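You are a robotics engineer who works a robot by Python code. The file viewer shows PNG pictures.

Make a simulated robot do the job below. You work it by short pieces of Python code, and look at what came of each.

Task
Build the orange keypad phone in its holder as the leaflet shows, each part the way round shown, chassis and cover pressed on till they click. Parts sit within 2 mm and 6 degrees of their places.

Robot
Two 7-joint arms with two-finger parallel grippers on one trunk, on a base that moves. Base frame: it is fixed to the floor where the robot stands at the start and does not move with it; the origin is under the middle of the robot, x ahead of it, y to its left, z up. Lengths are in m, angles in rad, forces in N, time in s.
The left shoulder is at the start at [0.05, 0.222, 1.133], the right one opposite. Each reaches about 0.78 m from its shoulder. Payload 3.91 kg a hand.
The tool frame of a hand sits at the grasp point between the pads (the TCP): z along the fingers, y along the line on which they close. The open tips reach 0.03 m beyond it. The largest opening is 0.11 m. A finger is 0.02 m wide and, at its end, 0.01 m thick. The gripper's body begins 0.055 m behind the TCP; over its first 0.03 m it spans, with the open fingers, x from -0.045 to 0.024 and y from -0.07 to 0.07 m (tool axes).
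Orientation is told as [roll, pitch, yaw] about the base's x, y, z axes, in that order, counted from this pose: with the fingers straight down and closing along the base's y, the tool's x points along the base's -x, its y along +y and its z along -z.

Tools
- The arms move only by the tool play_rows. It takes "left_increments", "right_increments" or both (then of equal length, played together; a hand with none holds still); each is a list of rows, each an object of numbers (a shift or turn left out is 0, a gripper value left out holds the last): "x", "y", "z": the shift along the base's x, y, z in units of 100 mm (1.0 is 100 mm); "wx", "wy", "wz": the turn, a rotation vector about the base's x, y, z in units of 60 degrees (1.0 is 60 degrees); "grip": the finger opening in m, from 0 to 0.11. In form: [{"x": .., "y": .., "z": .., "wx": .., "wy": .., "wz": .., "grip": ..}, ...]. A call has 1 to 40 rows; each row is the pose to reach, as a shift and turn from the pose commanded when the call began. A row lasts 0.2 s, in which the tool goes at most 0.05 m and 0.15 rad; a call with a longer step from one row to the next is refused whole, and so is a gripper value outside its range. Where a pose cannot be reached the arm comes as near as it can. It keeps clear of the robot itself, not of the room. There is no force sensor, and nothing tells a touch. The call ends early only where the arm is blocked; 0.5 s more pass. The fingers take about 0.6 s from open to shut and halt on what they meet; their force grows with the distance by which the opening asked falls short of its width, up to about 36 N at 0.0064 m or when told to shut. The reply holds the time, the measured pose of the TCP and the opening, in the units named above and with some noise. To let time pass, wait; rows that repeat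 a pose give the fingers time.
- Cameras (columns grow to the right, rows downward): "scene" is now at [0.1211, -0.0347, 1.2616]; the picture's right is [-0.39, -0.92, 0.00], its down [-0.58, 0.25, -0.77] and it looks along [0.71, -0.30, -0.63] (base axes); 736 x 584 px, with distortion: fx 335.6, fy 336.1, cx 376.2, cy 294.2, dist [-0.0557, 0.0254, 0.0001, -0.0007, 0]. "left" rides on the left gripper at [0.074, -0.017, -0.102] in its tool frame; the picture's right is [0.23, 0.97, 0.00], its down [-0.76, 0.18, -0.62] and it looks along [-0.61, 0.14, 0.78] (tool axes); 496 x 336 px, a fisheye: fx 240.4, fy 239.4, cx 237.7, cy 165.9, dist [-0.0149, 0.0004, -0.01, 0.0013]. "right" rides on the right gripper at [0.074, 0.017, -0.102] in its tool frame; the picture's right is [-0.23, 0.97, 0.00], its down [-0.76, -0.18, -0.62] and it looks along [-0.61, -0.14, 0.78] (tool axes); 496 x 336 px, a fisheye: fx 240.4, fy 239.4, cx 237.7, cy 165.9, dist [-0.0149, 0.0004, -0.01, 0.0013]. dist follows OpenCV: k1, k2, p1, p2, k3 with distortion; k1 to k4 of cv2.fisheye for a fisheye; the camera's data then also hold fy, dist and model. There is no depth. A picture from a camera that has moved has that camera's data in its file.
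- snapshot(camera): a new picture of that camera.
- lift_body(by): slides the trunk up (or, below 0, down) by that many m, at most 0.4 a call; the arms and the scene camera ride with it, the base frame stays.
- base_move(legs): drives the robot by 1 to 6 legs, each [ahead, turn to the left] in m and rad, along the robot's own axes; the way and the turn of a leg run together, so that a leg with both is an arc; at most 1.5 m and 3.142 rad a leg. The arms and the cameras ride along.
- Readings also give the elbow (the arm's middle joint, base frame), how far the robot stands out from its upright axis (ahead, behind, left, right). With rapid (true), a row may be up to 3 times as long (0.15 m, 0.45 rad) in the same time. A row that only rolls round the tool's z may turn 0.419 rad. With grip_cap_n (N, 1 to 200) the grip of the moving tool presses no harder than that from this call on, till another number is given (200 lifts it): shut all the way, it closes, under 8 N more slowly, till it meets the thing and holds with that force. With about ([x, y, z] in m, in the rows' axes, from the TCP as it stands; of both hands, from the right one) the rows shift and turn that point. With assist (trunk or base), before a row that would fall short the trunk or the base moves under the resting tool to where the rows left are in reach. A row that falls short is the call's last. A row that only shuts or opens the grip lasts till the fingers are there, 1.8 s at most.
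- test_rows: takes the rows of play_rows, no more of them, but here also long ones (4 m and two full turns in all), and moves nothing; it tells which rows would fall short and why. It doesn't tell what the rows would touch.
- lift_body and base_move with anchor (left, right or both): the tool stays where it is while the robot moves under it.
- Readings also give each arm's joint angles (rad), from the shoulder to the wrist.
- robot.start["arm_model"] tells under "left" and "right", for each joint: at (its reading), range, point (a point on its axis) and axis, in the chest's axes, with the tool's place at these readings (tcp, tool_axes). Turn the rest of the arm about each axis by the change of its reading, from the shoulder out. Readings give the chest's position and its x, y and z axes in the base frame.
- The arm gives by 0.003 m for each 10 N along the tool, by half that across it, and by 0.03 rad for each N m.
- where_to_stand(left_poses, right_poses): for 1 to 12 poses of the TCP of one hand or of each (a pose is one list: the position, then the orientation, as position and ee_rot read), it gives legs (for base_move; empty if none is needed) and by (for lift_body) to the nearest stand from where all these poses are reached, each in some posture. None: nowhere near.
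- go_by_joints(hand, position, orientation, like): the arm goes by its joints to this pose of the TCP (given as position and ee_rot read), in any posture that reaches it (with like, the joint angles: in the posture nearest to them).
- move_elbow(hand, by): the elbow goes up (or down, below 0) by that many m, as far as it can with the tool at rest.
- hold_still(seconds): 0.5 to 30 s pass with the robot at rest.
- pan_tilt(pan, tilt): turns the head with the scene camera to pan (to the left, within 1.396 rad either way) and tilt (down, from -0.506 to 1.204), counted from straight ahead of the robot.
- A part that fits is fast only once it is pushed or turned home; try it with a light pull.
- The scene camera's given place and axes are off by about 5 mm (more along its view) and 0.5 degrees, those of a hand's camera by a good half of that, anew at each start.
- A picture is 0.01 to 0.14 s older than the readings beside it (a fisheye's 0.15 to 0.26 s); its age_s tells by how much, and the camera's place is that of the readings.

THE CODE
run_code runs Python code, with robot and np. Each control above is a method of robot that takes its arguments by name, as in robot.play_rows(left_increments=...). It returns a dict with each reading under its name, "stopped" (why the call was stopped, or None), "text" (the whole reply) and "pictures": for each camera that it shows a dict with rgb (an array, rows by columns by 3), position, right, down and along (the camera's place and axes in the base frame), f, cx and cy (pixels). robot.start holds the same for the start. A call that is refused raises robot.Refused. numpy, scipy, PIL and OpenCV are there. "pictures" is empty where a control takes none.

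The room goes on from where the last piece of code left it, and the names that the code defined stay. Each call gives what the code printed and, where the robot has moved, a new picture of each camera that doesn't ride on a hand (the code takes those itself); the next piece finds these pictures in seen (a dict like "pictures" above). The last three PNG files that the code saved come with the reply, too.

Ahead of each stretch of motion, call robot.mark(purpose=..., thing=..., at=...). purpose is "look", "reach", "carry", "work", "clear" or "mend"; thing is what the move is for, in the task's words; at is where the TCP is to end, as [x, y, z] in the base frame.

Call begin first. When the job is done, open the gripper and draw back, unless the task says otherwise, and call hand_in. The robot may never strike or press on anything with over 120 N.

Request:
begin()

```text
The code runs in /workdir/runs/start0.
t: 0.0
left_position: [0.3417, 0.005, 1.1286]
left_ee_rot: [0.0, 0.0, 0.0]
left_finger_gap: 0.1099
left_joint angles: [1.937, 0.265, -1.344, 1.737, -1.155, 1.813, -1.578]
left_elbow: [0.3208, 0.2809, 1.243]
right_position: [0.3731, -0.3159, 1.0632]
right_ee_rot: [0.001, 0.001, -0.003]
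right_finger_gap: 0.1098
right_joint angles: [-0.394, 2.135, 0.532, 1.969, -1.066, 1.44, -2.519]
right_elbow: [0.1293, -0.4674, 1.2793]
trunk travel left (down, up): [-0.375, 0.107]
robot x, y, heading: [-0.0025, 0.0037, -0.0]
stands out: [0.421, 0.293, 0.338, 0.543]
chest position: [-0.0014, -0.0001, 1.1324]
chest axes: [[1.0, 0.0, 0.0], [0.0, 1.0, 0.0], [0.0, 0.0, 1.0]]
head pan, tilt: [-0.405, 0.686]
at 0 s; pictures: scene
```

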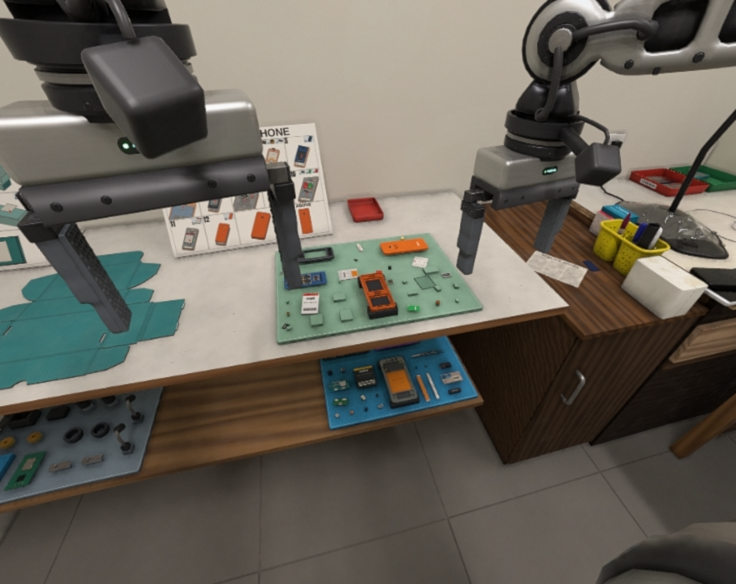

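```python
from PIL import Image
import cv2, json
print(robot.start.keys())
for k,v in robot.start.items():
    if k not in('pictures','text'): print(k,v)
P={}
for c in ['scene','left','right']:
    r=robot.snapshot(camera=c)
    p=r['pictures'][c]; P[c]=p
    print(c,{k:v for k,v in p.items() if k!='rgb'})
    im=Image.fromarray(p['rgb']); im=im.resize((im.width*2,im.height*2),Image.LANCZOS); im.save(c+'.png')
```

```text
dict_keys(['stopped', 'text', 't', 'left_position', 'left_ee_rot', 'left_finger_gap', 'left_joint angles', 'left_elbow', 'right_position', 'right_ee_rot', 'right_finger_gap', 'right_joint angles', 'right_elbow', 'trunk travel left (down, up)', 'robot x, y, heading', 'stands out', 'chest position', 'chest axes', 'head pan, tilt', 'pictures', 'arm_model'])
stopped None
t 0.0
left_position [0.3417, 0.005, 1.1286]
left_ee_rot [0.0, 0.0, 0.0]
left_finger_gap 0.1099
left_joint angles [1.937, 0.265, -1.344, 1.737, -1.155, 1.813, -1.578]
left_elbow [0.3208, 0.2809, 1.243]
right_position [0.3731, -0.3159, 1.0632]
right_ee_rot [0.001, 0.001, -0.003]
right_finger_gap 0.1098
right_joint angles [-0.394, 2.135, 0.532, 1.969, -1.066, 1.44, -2.519]
right_elbow [0.1293, -0.4674, 1.2793]
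trunk travel left (down, up) [-0.375, 0.107]
robot x, y, heading [-0.0025, 0.0037, -0.0]
stands out [0.421, 0.293, 0.338, 0.543]
chest position [-0.0014, -0.0001, 1.1324]
chest axes [[1.0, 0.0, 0.0], [0.0, 1.0, 0.0], [0.0, 0.0, 1.0]]
head pan, tilt [-0.405, 0.686]
arm_model {'left': {'at': [1.93801, 0.26564, -1.34425, 1.73695, -1.15576, 1.81305, -1.57743], 'range': [[-1.15192, 2.96706], [-0.40143, 2.56563], [-2.56563, 2.56563], [0.03491, 2.51327], [-2.86234, 2.86234], [-2.00713, 2.00713], [-3.00197, 3.00197]], 'point': [[0.05, 0.1578, 0.0], [0.05, 0.2222, 0.0], [0.1304, 0.2457, 0.0309], [0.3212, 0.2815, 0.1091], [0.3401, 0.1942, 0.1391], [0.3415, 0.004, 0.1861], [0.3415, 0.004, 0.1311]], 'axis': [[0.0, -1.0, 0.0], [-0.359, 0.0, 0.9333], [-0.9006, -0.2625, -0.3464], [0.4048, -0.2167, -0.8883], [-0.007, 0.9707, -0.24], [1.0, 0.0072, 0.0], [0.0, 0.0002, 1.0]], 'slides': [False, False, False, False, False, False, False], 'tcp': [0.3415, 0.004, -0.0039], 'tool_axes': [[-1.0, -0.0005, 0.0], [-0.0005, 1.0, -0.0002], [0.0, -0.0002, -1.0]]}, 'right': {'at': [-0.39357, 2.13454, 0.53215, 1.96873, -1.06605, 1.43972, -2.51816], 'range': [[-1.15192, 2.96706], [-0.40143, 2.56563], [-2.56563, 2.56563], [0.03491, 2.51327], [-2.86234, 2.86234], [-2.00713, 2.00713], [-3.00197, 3.00197]], 'point': [[0.05, -0.1578, 0.0], [0.05, -0.2222, 0.0], [0.0683, -0.2977, 0.0441], [0.1302, -0.4684, 0.1482], [0.2157, -0.4286, 0.1457], [0.3735, -0.3155, 0.1201], [0.3735, -0.3156, 0.0651]], 'axis': [[0.0, -1.0, 0.0], [-0.9235, 0.0, 0.3836], [0.205, -0.8453, 0.4935], [-0.1892, 0.4605, 0.8673], [0.8059, 0.5774, -0.1308], [-0.5826, 0.8128, -0.001], [0.0005, -0.0009, -1.0]], 'slides': [False, False, False, False, False, False, False], 'tcp': [0.3736, -0.3157, -0.0699], 'tool_axes': [[-1.0, 0.0016, -0.0005], [0.0016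, 1.0, -0.0009], [0.0005, -0.0009, -1.0]]}}
scene {'position': array([ 0.1211, -0.0347,  1.2616]), 'right': array([-0.3934, -0.9194,  0.    ]), 'down': array([-0.5819,  0.249 , -0.7742]), 'along': array([ 0.7118, -0.3046, -0.6329]), 'f': 335.6, 'cx': 376.2, 'cy': 294.2, 'fy': 336.1, 'dist': array([-0.0557,  0.0254,  0.0001, -0.0007,  0.    ]), 'model': 'radial', 'age_s': 0.047}
left {'position': array([ 0.2667, -0.0133,  1.2332]), 'right': array([-0.2253,  0.9743,  0.0011]), 'down': array([0.7624, 0.1756, 0.6229]), 'along': array([ 0.6066,  0.1412, -0.7823]), 'f': 240.4, 'cx': 237.7, 'cy': 165.9, 'fy': 239.4, 'dist': array([-0.0149,  0.0004, -0.01  ,  0.0013]), 'model': 'fisheye', 'age_s': 0.199}
right {'position': array([ 0.301 , -0.2988,  1.1667]), 'right': array([ 2.282e-01,  9.736e-01, -3.000e-04]), 'down': array([ 0.7615, -0.1783,  0.6231]), 'along': array([ 0.6067, -0.1425, -0.7821]), 'f': 240.4, 'cx': 237.7, 'cy': 165.9, 'fy': 239.4, 'dist': array([-0.0149,  0.0004, -0.01  ,  0.0013]), 'model': 'fisheye', 'age_s': 0.246}
at 0 s; pictures: scene.png, left.png, right.png
```

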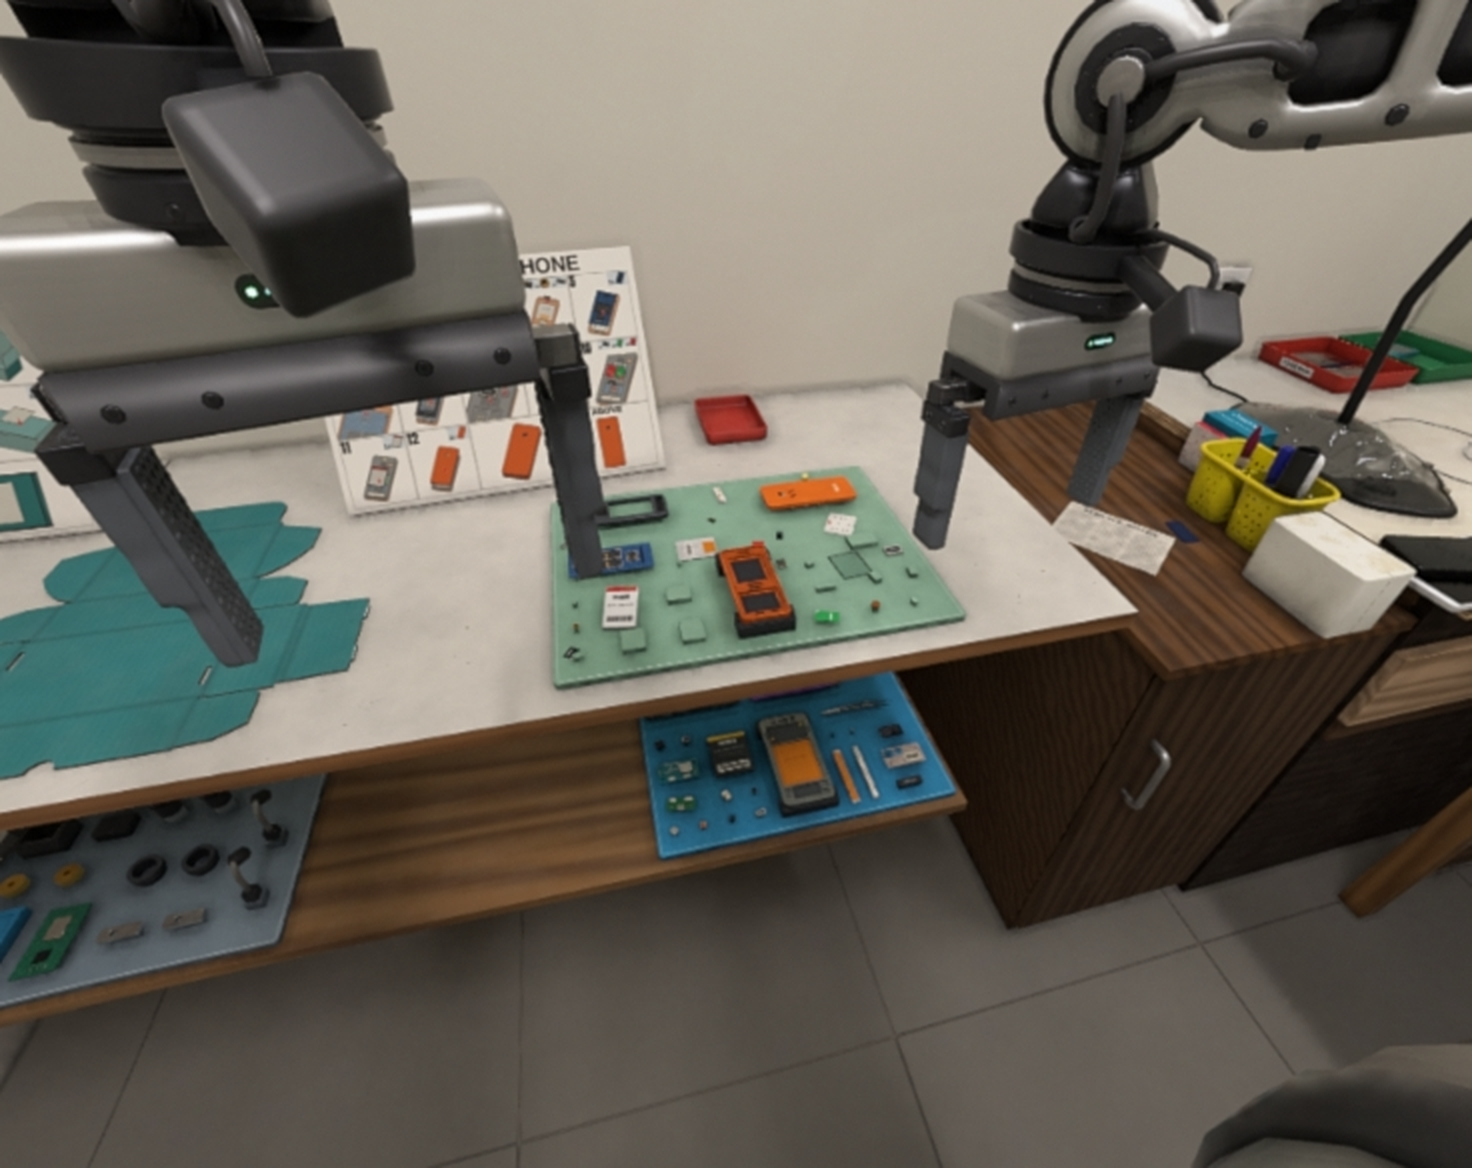

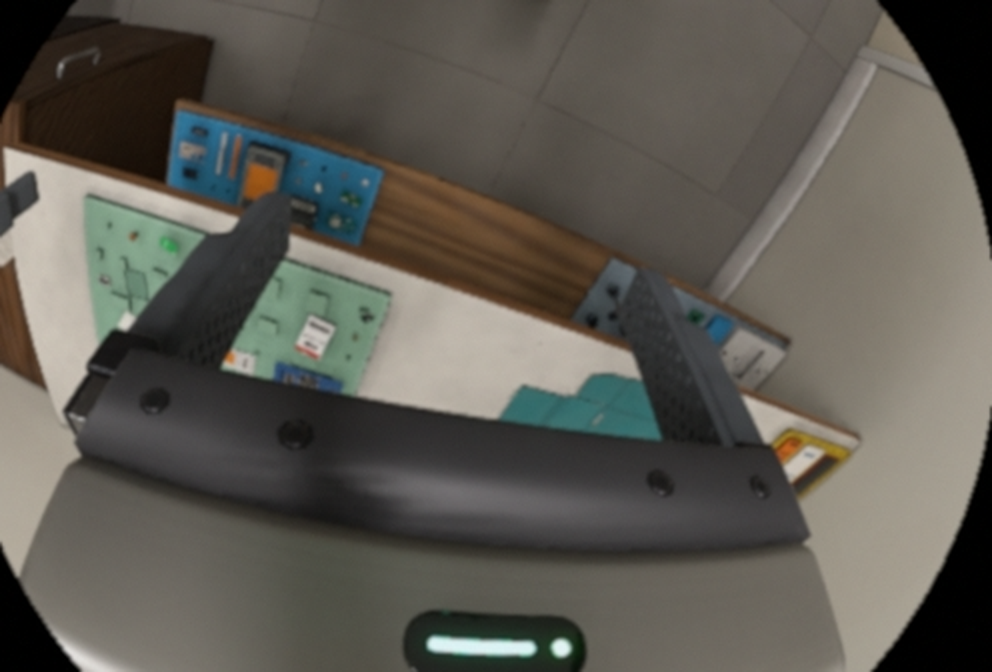

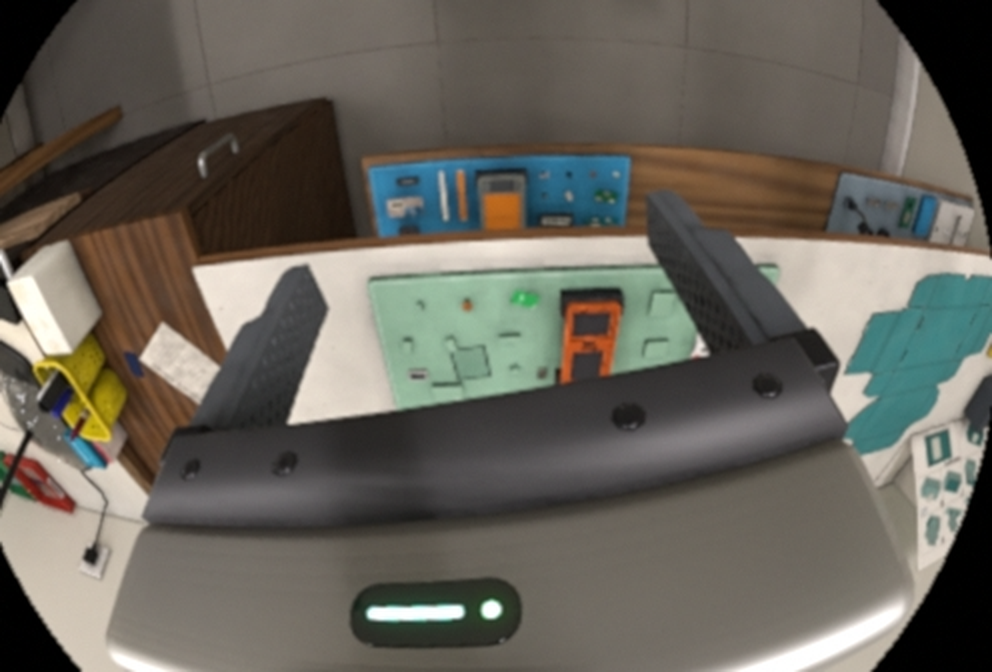

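```python
src='''
import numpy as np, cv2, pickle
from PIL import Image, ImageDraw
from scipy.spatial.transform import Rotation as Rot
def KD(p):
    return np.array([[p['f'],0,p['cx']],[0,p.get('fy',p['f']),p['cy']],[0,0,1.]]), np.array(p['dist'],float)
def RC(p):
    M=np.stack([p['right'],p['down'],p['along']],1).astype(float)
    U,S,Vt=np.linalg.svd(M); return U@Vt
def ray(p,uv):
    K,D=KD(p); uv=np.array(uv,float).reshape(-1,1,2)
    if p['model']=='fisheye':
        xd=(uv[:,0,0]-K[0,2])/K[0,0]; yd=(uv[:,0,1]-K[1,2])/K[1,1]
        td=np.hypot(xd,yd); t=td.copy()
        for i in range(20):
            t=td/(1+D[0]*t**2+D[1]*t**4+D[2]*t**6+D[3]*t**8)
        s=np.sin(t)/np.maximum(td,1e-9)
        d=np.stack([xd*s,yd*s,np.cos(t)],1)
    else:
        n=cv2.undistortPointsIter(uv,K,D,None,None,(3,50,1e-9)).reshape(-1,2)
        d=np.c_[n,np.ones(len(n))]; d/=np.linalg.norm(d,axis=1)[:,None]
    return d@RC(p).T
def proj(p,X):
    X=np.array(X,float).reshape(-1,3); K,D=KD(p)
    c=(X-p['position'])@RC(p)
    if p['model']=='fisheye':
        r=np.hypot(c[:,0],c[:,1]); t=np.arctan2(r,c[:,2])
        td=t*(1+D[0]*t**2+D[1]*t**4+D[2]*t**6+D[3]*t**8)
        s=td/np.maximum(r,1e-12)
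        return np.stack([K[0,0]*c[:,0]*s+K[0,2],K[1,1]*c[:,1]*s+K[1,2]],1)
    x=c[:,0]/c[:,2]; y=c[:,1]/c[:,2]; r2=x*x+y*y
    k=1+D[0]*r2+D[1]*r2**2+D[4]*r2**3
    xd=x*k+2*D[2]*x*y+D[3]*(r2+2*x*x); yd=y*k+D[2]*(r2+2*y*y)+2*D[3]*x*y
    return np.stack([K[0,0]*xd+K[0,2],K[1,1]*yd+K[1,2]],1)
def onz(p,uv,z):
    d=ray(p,uv); o=np.array(p['position']); t=(z-o[2])/d[:,2]
    return o+d*t[:,None]
def tri(obs):
    A=np.zeros((3,3)); b=np.zeros(3)
    for p,uv in obs:
        d=ray(p,uv)[0]; M=np.eye(3)-np.outer(d,d); A+=M; b+=M@np.array(p['position'])
    X=np.linalg.solve(A,b)
    return X,[np.round(proj(p,X)[0]-np.array(uv),1) for p,uv in obs]
def crop(p,box,s,name,grid=None):
    rgb=p['rgb'] if isinstance(p,dict) else p
    x0,y0,x1,y1=box
    a=np.clip(rgb[y0:y1,x0:x1],0,255).astype(np.uint8)
    a=cv2.resize(a,None,fx=s,fy=s,interpolation=cv2.INTER_CUBIC)
    im=Image.fromarray(a)
    if grid:
        d=ImageDraw.Draw(im)
        for x in range((x0//grid+1)*grid,x1,grid):
            X=(x-x0+.5)*s; d.line([X,0,X,8],fill=(255,255,0)); d.text((X+2,8),str(x),fill=(255,0,255))
        for y in range((y0//grid+1)*grid,y1,grid):
            Y=(y-y0+.5)*s; d.line([0,Y,8,Y],fill=(255,255,0)); d.text((10,Y-5),str(y),fill=(255,0,255))
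    if name: im.save(name)
    return im
def ortho(p,xr,yr,z,res,name=None,grid=0.01,lines=False):
    # top view: picture up = +x, picture right = -y
    xs=np.arange(xr[1],xr[0],-res)-res/2; ys=np.arange(yr[1],yr[0],-res)-res/2
    Y,X=np.meshgrid(ys,xs)
    uv=proj(p,np.stack([X.ravel(),Y.ravel(),np.full(X.size,z)],1)).reshape(X.shape+(2,)).astype(np.float32)
    a=cv2.remap(np.clip(p['rgb'],0,255).astype(np.uint8),uv[...,0],uv[...,1],cv2.INTER_CUBIC)
    im=Image.fromarray(a)
    if grid:
        d=ImageDraw.Draw(im,'RGBA')
        for x in np.arange(np.ceil(xr[0]/grid)*grid,xr[1],grid):
            r=(xr[1]-x)/res; d.line([0,r,im.width if lines else 8,r],fill=(255,255,0,90 if lines else 255)); d.text((10,r-5),'%.0f'%(x*1000),fill=(255,0,255))
        for y in np.arange(np.ceil(yr[0]/grid)*grid,yr[1],grid):
            c=(yr[1]-y)/res; d.line([c,0,c,im.height if lines else 8],fill=(255,255,0,90 if lines else 255)); d.text((c-10,10),'%.0f'%(y*1000),fill=(255,0,255))
    if name: im.save(name)
    return im
'''
open('h.py','w').write(src); exec(src)
def snap(c,n=1):
    ps=[robot.snapshot(camera=c)['pictures'][c] for i in range(n)]
    p=dict(ps[-1]); p['rgb']=np.mean([q['rgb'].astype(np.float32) for q in ps],0)
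    for k in('position','right','down','along'): p[k]=np.mean([q[k] for q in ps],0)
    p['all']=ps
    return p
S0=snap('scene',8)
print([ (q['position'],q['rgb'].mean()) for q in S0['all'][:3]], np.std([q['rgb'].astype(float) for q in S0['all']],0).mean())
# mat corners
print(tri([(S0,(482.5,308)),(P['right'],(185,140))]))
print(tri([(S0,(278,342)),(P['right'],(389,133)),(P['left'],(195,147))]))
print(tri([(S0,(413,308.5)),(P['right'],(262,149.5)),(P['left'],(84.5,122))]))
crop(S0,(265,220,495,350),6,'a.png',20)
crop(S0,(150,110,350,270),6,'b.png',20)
```

```text
[(array([ 0.1211, -0.0347,  1.2616]), np.float64(97.40780257345642)), (array([ 0.1211, -0.0347,  1.2616]), np.float64(97.40578546878102)), (array([ 0.1211, -0.0347,  1.2616]), np.float64(97.4110736797697))] 0.6905247356903853
(array([ 0.50862821, -0.44465349,  0.79867832]), [array([1.6, 1.1]), array([1.4, 1.5])])
(array([ 0.58133198, -0.03742438,  0.7924665 ]), [array([2.8, 2.9]), array([1.3, 1.3]), array([0.4, 1.6])])
(array([ 0.55682736, -0.30964776,  0.80374033]), [array([3.1, 1.7]), array([1.7, 0.5]), array([0.5, 1.7])])
at 0 s; pictures: a.png, b.png
```

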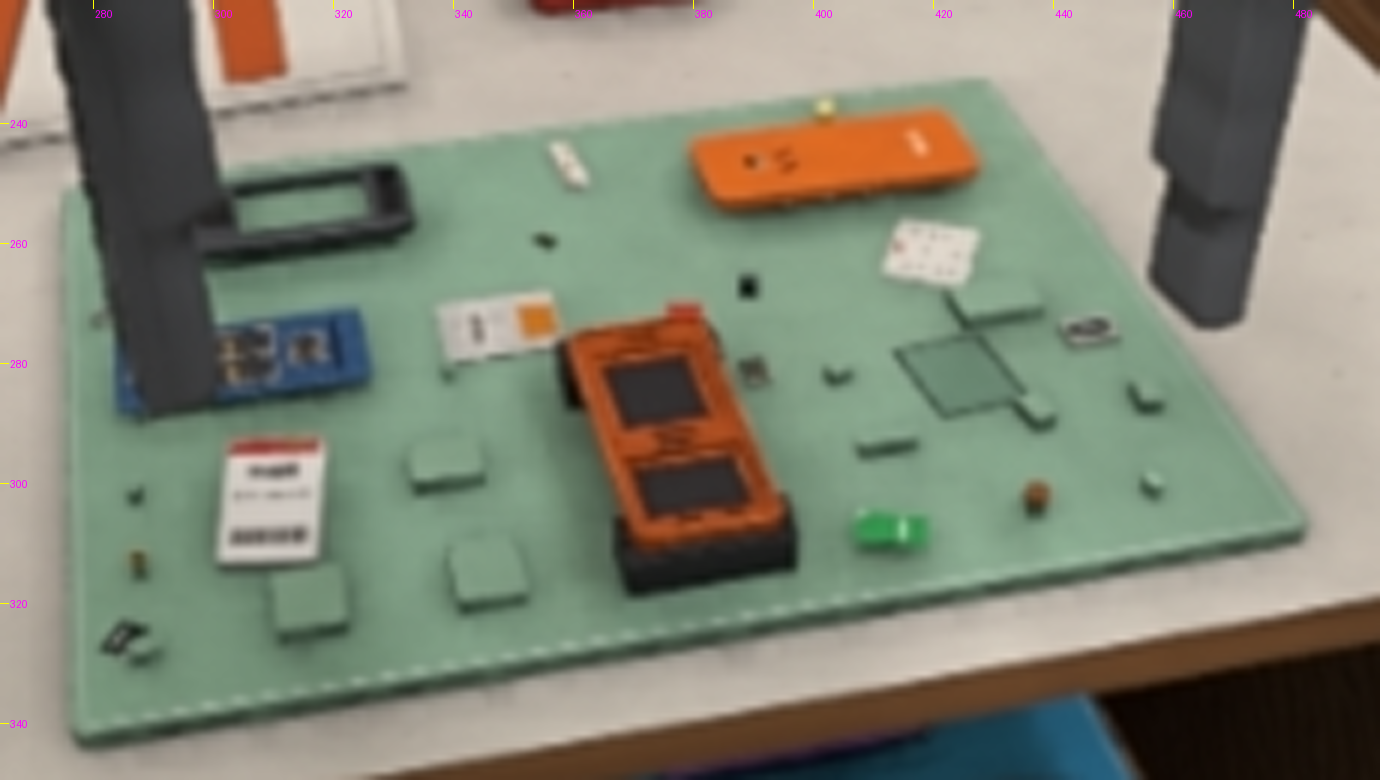

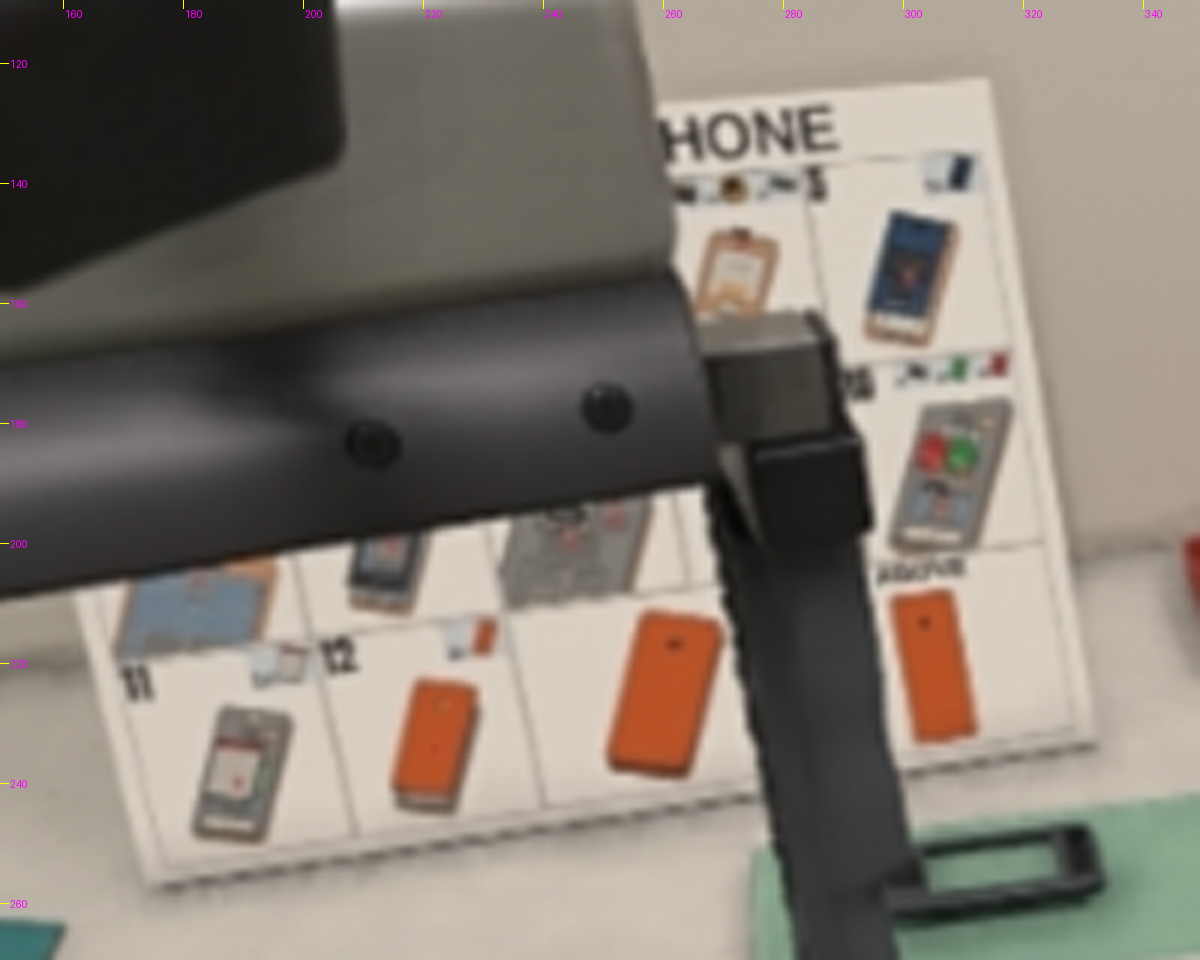

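```python
ortho(S0,(0.4,1.05),(-0.7,0.3),0.80,0.0008,'a.png',grid=0.05,lines=True)
R0=P['right'];L0=P['left']
print('shelf corner',tri([(S0,(483,400)),(R0,(181.5,79)),(L0,(89,50))]))
print('table corner',tri([(S0,(568,305)),(R0,(97,133)),(L0,(3,74))]))
print('blue mat corner',tri([(S0,(330,427)),(R0,(315,79)),(L0,(191,85))]))
print(onz(S0,[(175,256),(332,233)],0.795))
help(robot.where_to_stand)
```

```text
shelf corner (array([ 0.47740677, -0.51221779,  0.45916638]), [array([2.5, 2.3]), array([ 1.8, -0.1]), array([-0.9,  1.8])])
table corner (array([ 0.43702877, -0.6082518 ,  0.80796136]), [array([1.7, 1. ]), array([ 1.5, -0.3]), array([-0.6,  1.2])])
blue mat corner (array([ 0.56991392, -0.10677144,  0.45291462]), [array([3.2, 2.7]), array([1.5, 0.3]), array([-0.1,  2.1])])
[[ 0.99598719  0.16022118  0.795     ]
 [ 0.94686936 -0.25175413  0.795     ]]
Help on function call in module __main__:

call(**given)
at 0 s; pictures: a.png
```

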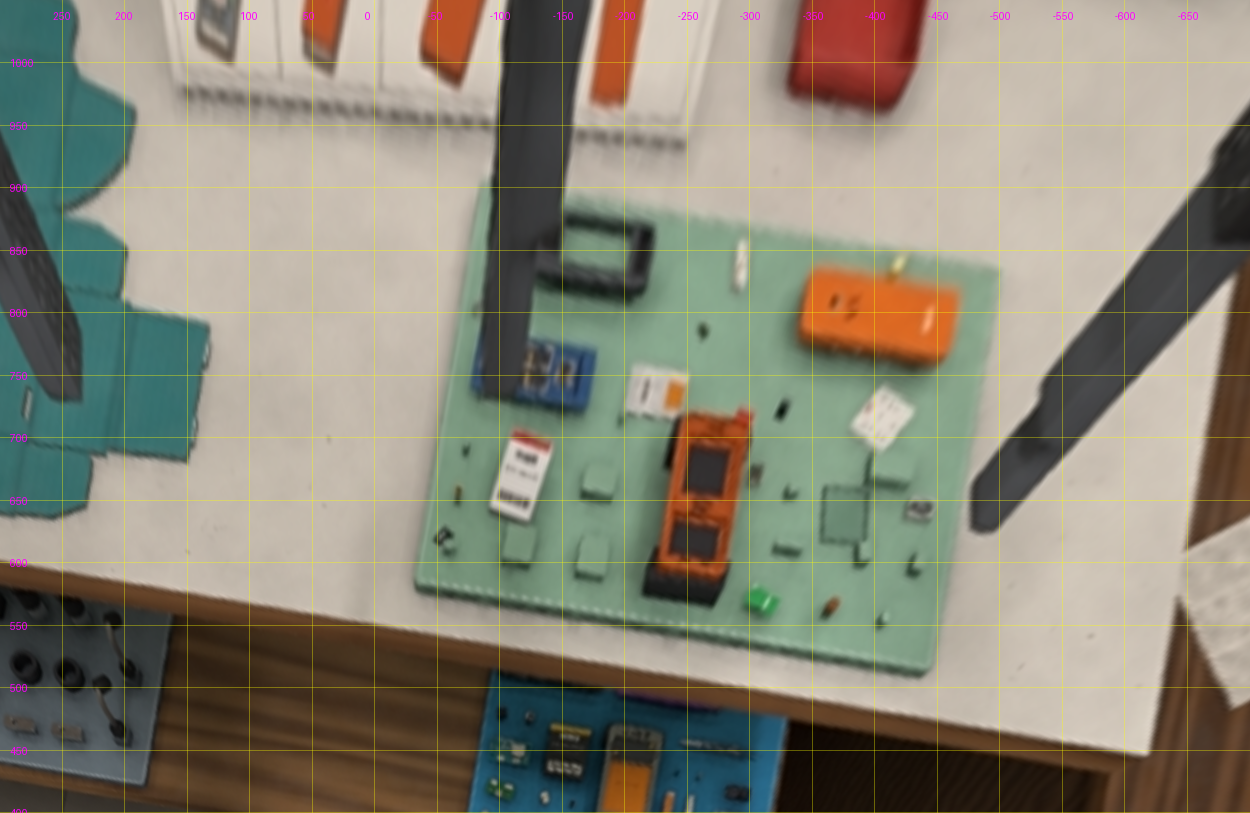

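```python
def rep(r):
    print({k:r[k] for k in r if k in('stopped','t','left_position','left_ee_rot','left_finger_gap','right_position','right_ee_rot','right_finger_gap','robot x, y, heading','stands out','chest position','head pan, tilt','left_elbow','right_elbow')})
robot.mark(purpose='look',thing='room between the base and the table',at=[0.3731,-0.3159,1.0632])
r=robot.pan_tilt(pan=0.0,tilt=1.15); rep(r)
r=robot.where_to_stand(left_poses=[[0.85,-0.17,0.84,0,0,-0.16],[0.61,-0.06,0.84,0,0,-0.16],[0.6,-0.26,0.85,0,0,-0.16]],right_poses=[[0.83,-0.42,0.84,0,0,-0.16],[0.56,-0.4,0.84,0,0,-0.16],[0.7,-0.26,0.85,0,0,-0.16]]); print(r['text'])
```

```text
{'stopped': None, 't': 1.3, 'left_position': [0.3417, 0.005, 1.1286], 'left_ee_rot': [0.0, 0.0, 0.0], 'left_finger_gap': 0.1099, 'left_elbow': [0.3208, 0.2809, 1.243], 'right_position': [0.3731, -0.3159, 1.0632], 'right_ee_rot': [-0.001, 0.001, -0.003], 'right_finger_gap': 0.1098, 'right_elbow': [0.1293, -0.4674, 1.2793], 'robot x, y, heading': [-0.0025, 0.0037, -0.0], 'stands out': [0.421, 0.293, 0.338, 0.543], 'chest position': [-0.0014, -0.0001, 1.1324], 'head pan, tilt': [-0.002, 1.148]}
legs: None
by: None
at 1 s; pictures: scene
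```

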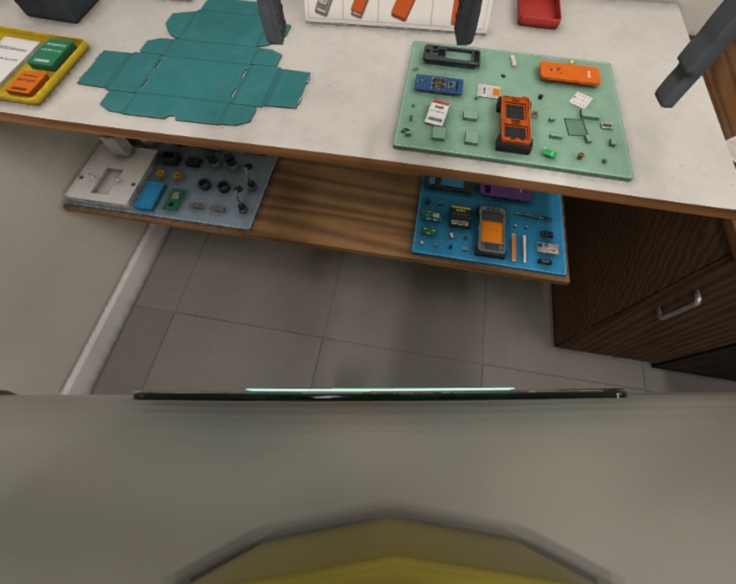

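```python
S1=snap('scene',4); print({k:v for k,v in S1.items() if k not in('rgb','all')})
for kw in [dict(left_poses=[[0.85,-0.17,0.84,0,0,-0.16]]),dict(right_poses=[[0.83,-0.42,0.84,0,0,-0.16]]),dict(right_poses=[[0.83,-0.42,0.84,0,0,-0.16],[0.56,-0.4,0.84,0,0,-0.16],[0.7,-0.26,0.85,0,0,-0.16]]),dict(left_poses=[[0.85,-0.17,0.84,0,0,-0.16],[0.61,-0.06,0.84,0,0,-0.16],[0.6,-0.26,0.85,0,0,-0.16]]),dict(left_poses=[[0.7,-0.26,0.85,0,0,-0.16]],right_poses=[[0.7,-0.26,0.85,0,0,-0.16]])]:
    print(robot.where_to_stand(**kw)['text'])
AM=robot.start['arm_model']
for h in AM:
    pts=np.array(AM[h]['point']); print(np.linalg.norm(pts[3]-pts[1]),np.linalg.norm(pts[5]-pts[3]),np.linalg.norm(pts[5]-np.array(AM[h]['tcp'])))
crop(S1,(385,30,645,190),5,'a.png',20)
```

```text
{'position': array([ 1.0110e-01, -1.0000e-04,  1.2264e+00]), 'right': array([-0.0018, -1.    ,  0.    ]), 'down': array([-0.9124,  0.0016, -0.4093]), 'along': array([ 4.093e-01, -7.000e-04, -9.124e-01]), 'f': 335.6, 'cx': 376.2, 'cy': 294.2, 'fy': 336.1, 'dist': array([-0.0557,  0.0254,  0.0001, -0.0007,  0.    ]), 'model': 'radial', 'age_s': 0.025}
legs: [[0.0, -0.321], [0.2372, 0.0], [0.0, -0.726]]
by: 0.0
legs: [[0.0, -0.588], [0.2704, 0.0], [0.0, 1.112]]
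by: 0.0
legs: [[0.0, -0.588], [0.2704, 0.0], [0.0, 1.112]]
by: 0.0
legs: [[0.0, -0.785], [0.3182, 0.0], [0.0, 0.262]]
by: -0.1
legs: [[0.0, -0.785], [0.3182, 0.0], [0.0, 0.785]]
by: -0.1
0.29827628132320544 0.28869939383379384 0.18999999999999997
0.29834496811577027 0.2887263583395184 0.1900001315789018
at 1 s; pictures: scene, a.png
```

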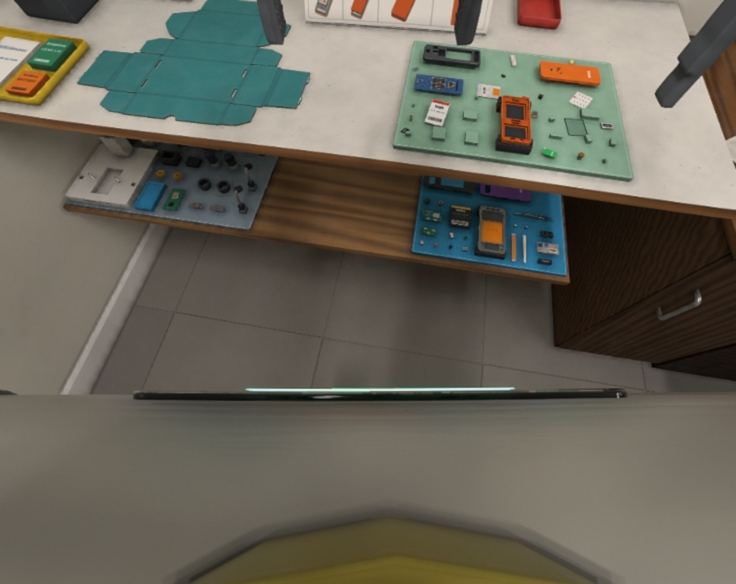

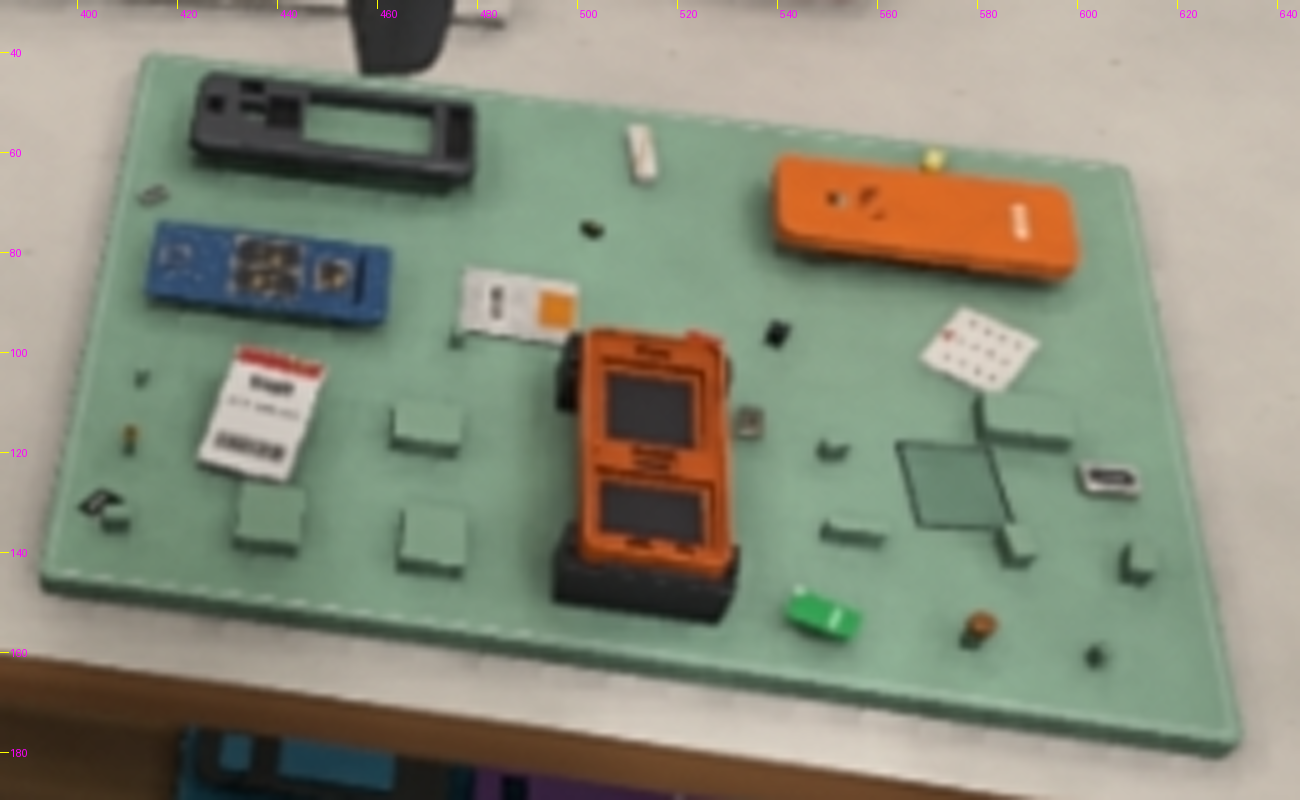

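```python
nv=np.array([0.987,-0.161]); tv=np.array([0.161,0.987])
def endpose(legs,x=-0.0025,y=0.0037,h=0):
    for a,t in legs:
        if abs(t)<1e-6: x+=a*np.cos(h); y+=a*np.sin(h)
        else:
            R=a/t; x+=R*(np.sin(h+t)-np.sin(h)); y+=-R*(np.cos(h+t)-np.cos(h))
        h+=t
    return x,y,h
for t in (-0.15,-0.28):
  for n in (0.85,0.9,0.95,1.0,1.05,1.1):
    p=nv*n+tv*t
    r=robot.where_to_stand(right_poses=[[p[0],p[1],0.84,0,0,-0.16]])
    if r['legs'] is None: print(n,t,None); continue
    x,y,h=endpose(r['legs']); print(n,t,np.round([x,y,h,np.dot([x,y],nv),np.dot([x,y],tv)],3),r['by'])
```

```text
0.85 -0.15 [0.222 0.004 0.524 0.219 0.039] 0.0
0.9 -0.15 [ 0.223 -0.071  1.047  0.231 -0.034] 0.0
0.95 -0.15 [ 0.223 -0.221  1.048  0.255 -0.182] -0.1
1.0 -0.15 [ 0.223 -0.221  1.048  0.255 -0.182] -0.1
1.05 -0.15 None
1.1 -0.15 None
0.85 -0.28 [ 0.222 -0.146  0.262  0.243 -0.109] -0.1
0.9 -0.28 [ 0.223 -0.221  0.524  0.255 -0.182] -0.1
0.95 -0.28 [ 0.223 -0.221  1.048  0.255 -0.182] -0.1
1.0 -0.28 [ 0.223 -0.221  1.048  0.255 -0.182] -0.1
1.05 -0.28 None
1.1 -0.28 None
at 1 s; pictures: scene
```

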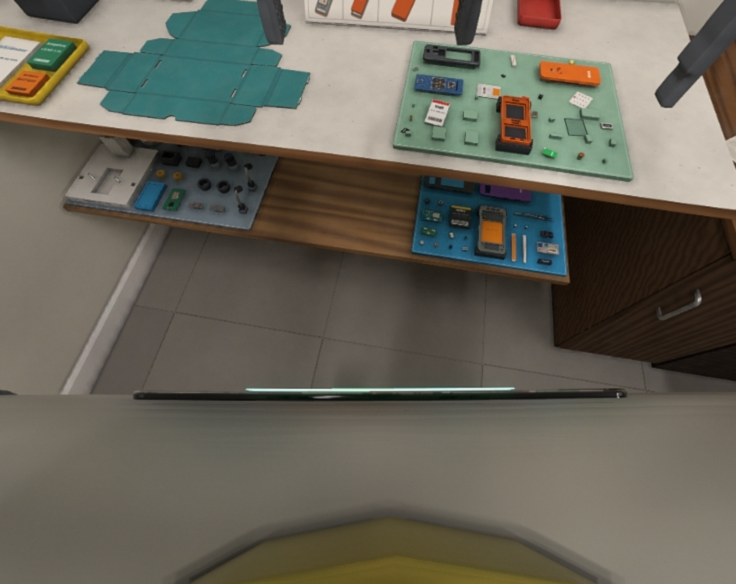

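```python
robot.mark(purpose='reach',thing='the mat with the phone and its parts',at=[0.678,-0.304,1.063])
r=robot.base_move(legs=[[0,-0.37],[0.258,0],[0,0.62]]); rep(r)
r=robot.pan_tilt(pan=-0.55,tilt=0.72); rep(r)
S2=snap('scene',6); R2=snap('right',6); L2=snap('left',6)
crop(S2,(0,0,736,584),2,'a.png',50); crop(R2,(0,0,496,336),2.5,'b.png',50)
```

```text
{'stopped': None, 't': 6.1, 'left_position': [0.5639, -0.006, 1.1284], 'left_ee_rot': [0.0, 0.0, 0.244], 'left_finger_gap': 0.1099, 'left_elbow': [0.476, 0.2586, 1.2416], 'right_position': [0.6733, -0.3064, 1.0625], 'right_ee_rot': [-0.002, 0.0, 0.243], 'right_finger_gap': 0.1098, 'right_elbow': [0.4731, -0.5139, 1.2805], 'robot x, y, heading': [0.236, -0.0885, 0.246], 'stands out': [0.421, 0.293, 0.338, 0.543], 'chest position': [0.2341, -0.0903, 1.132], 'head pan, tilt': [-0.002, 1.148]}
{'stopped': None, 't': 7.4, 'left_position': [0.5638, -0.0057, 1.1284], 'left_ee_rot': [0.0, 0.0, 0.244], 'left_finger_gap': 0.1099, 'left_elbow': [0.476, 0.2586, 1.2416], 'right_position': [0.6734, -0.306, 1.0626], 'right_ee_rot': [0.0, 0.0, 0.243], 'right_finger_gap': 0.1098, 'right_elbow': [0.4731, -0.5139, 1.2805], 'robot x, y, heading': [0.236, -0.0885, 0.246], 'stands out': [0.421, 0.293, 0.338, 0.543], 'chest position': [0.2341, -0.0901, 1.132], 'head pan, tilt': [-0.548, 0.723]}
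at 7 s; pictures: scene, a.png, b.png
```

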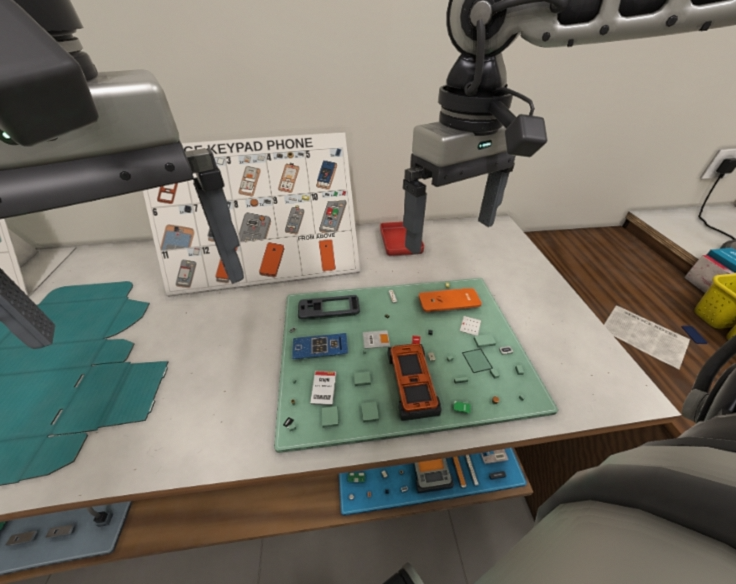

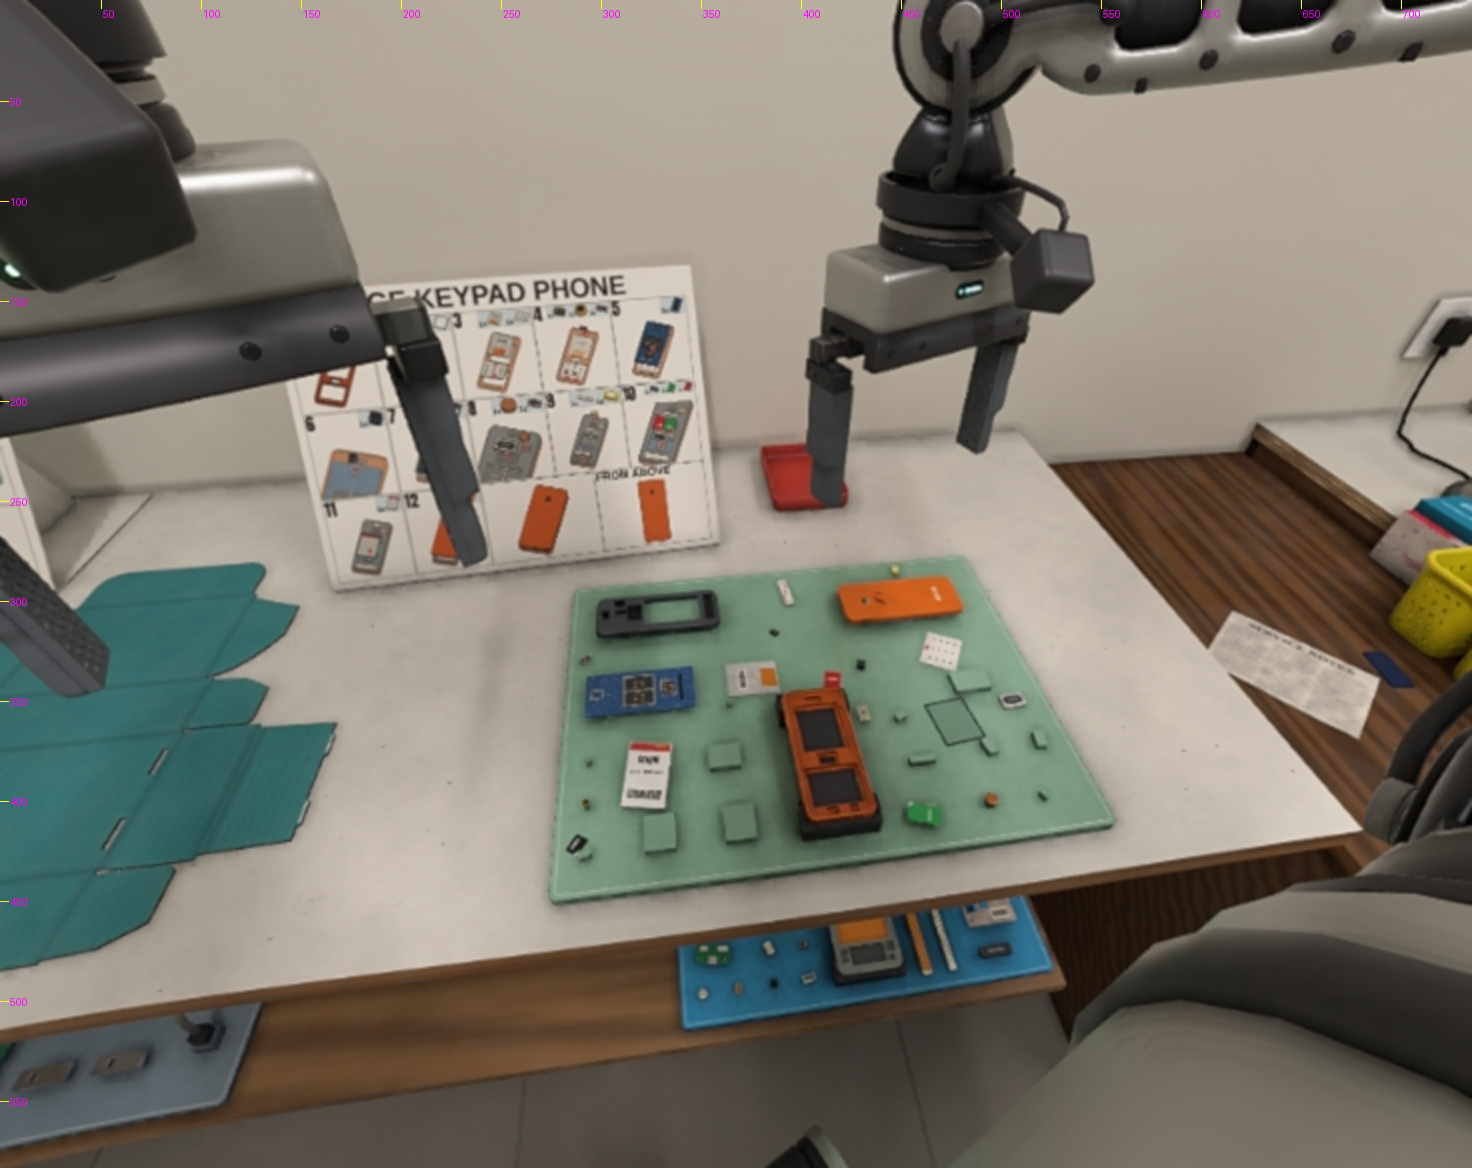

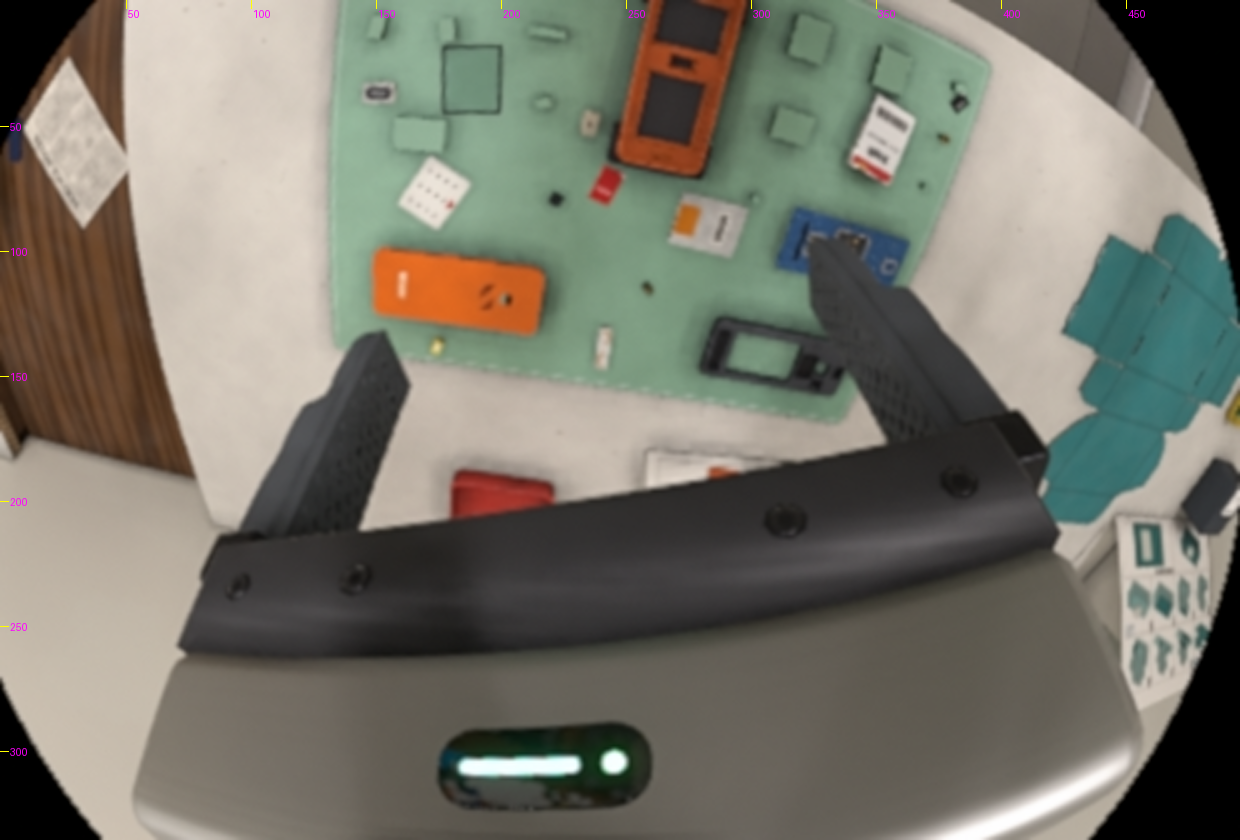

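```python
crop(S2,(270,270,565,455),5,'a.png',20); crop(S2,(135,125,370,300),6,'b.png',20)
print(tri([(S0,(314.3,122.3)),(S2,(345,132.5))]))
print(tri([(S0,(331.8,233.5)),(S2,(359.5,272))]))
print(tri([(S0,(174,256.5)),(S2,(166.5,295))]))
```

```text
(array([ 1.04430757, -0.25828602,  1.06497177]), [array([0.5, 0.1]), array([-0.6, -0.2])])
(array([ 0.93386204, -0.24891796,  0.80064793]), [array([ 0.4, -0. ]), array([-0.6, -0. ])])
(array([0.98455176, 0.15921296, 0.79888047]), [array([0.7, 0.4]), array([-0.8, -0.4])])
at 7 s; pictures: a.png, b.png
```

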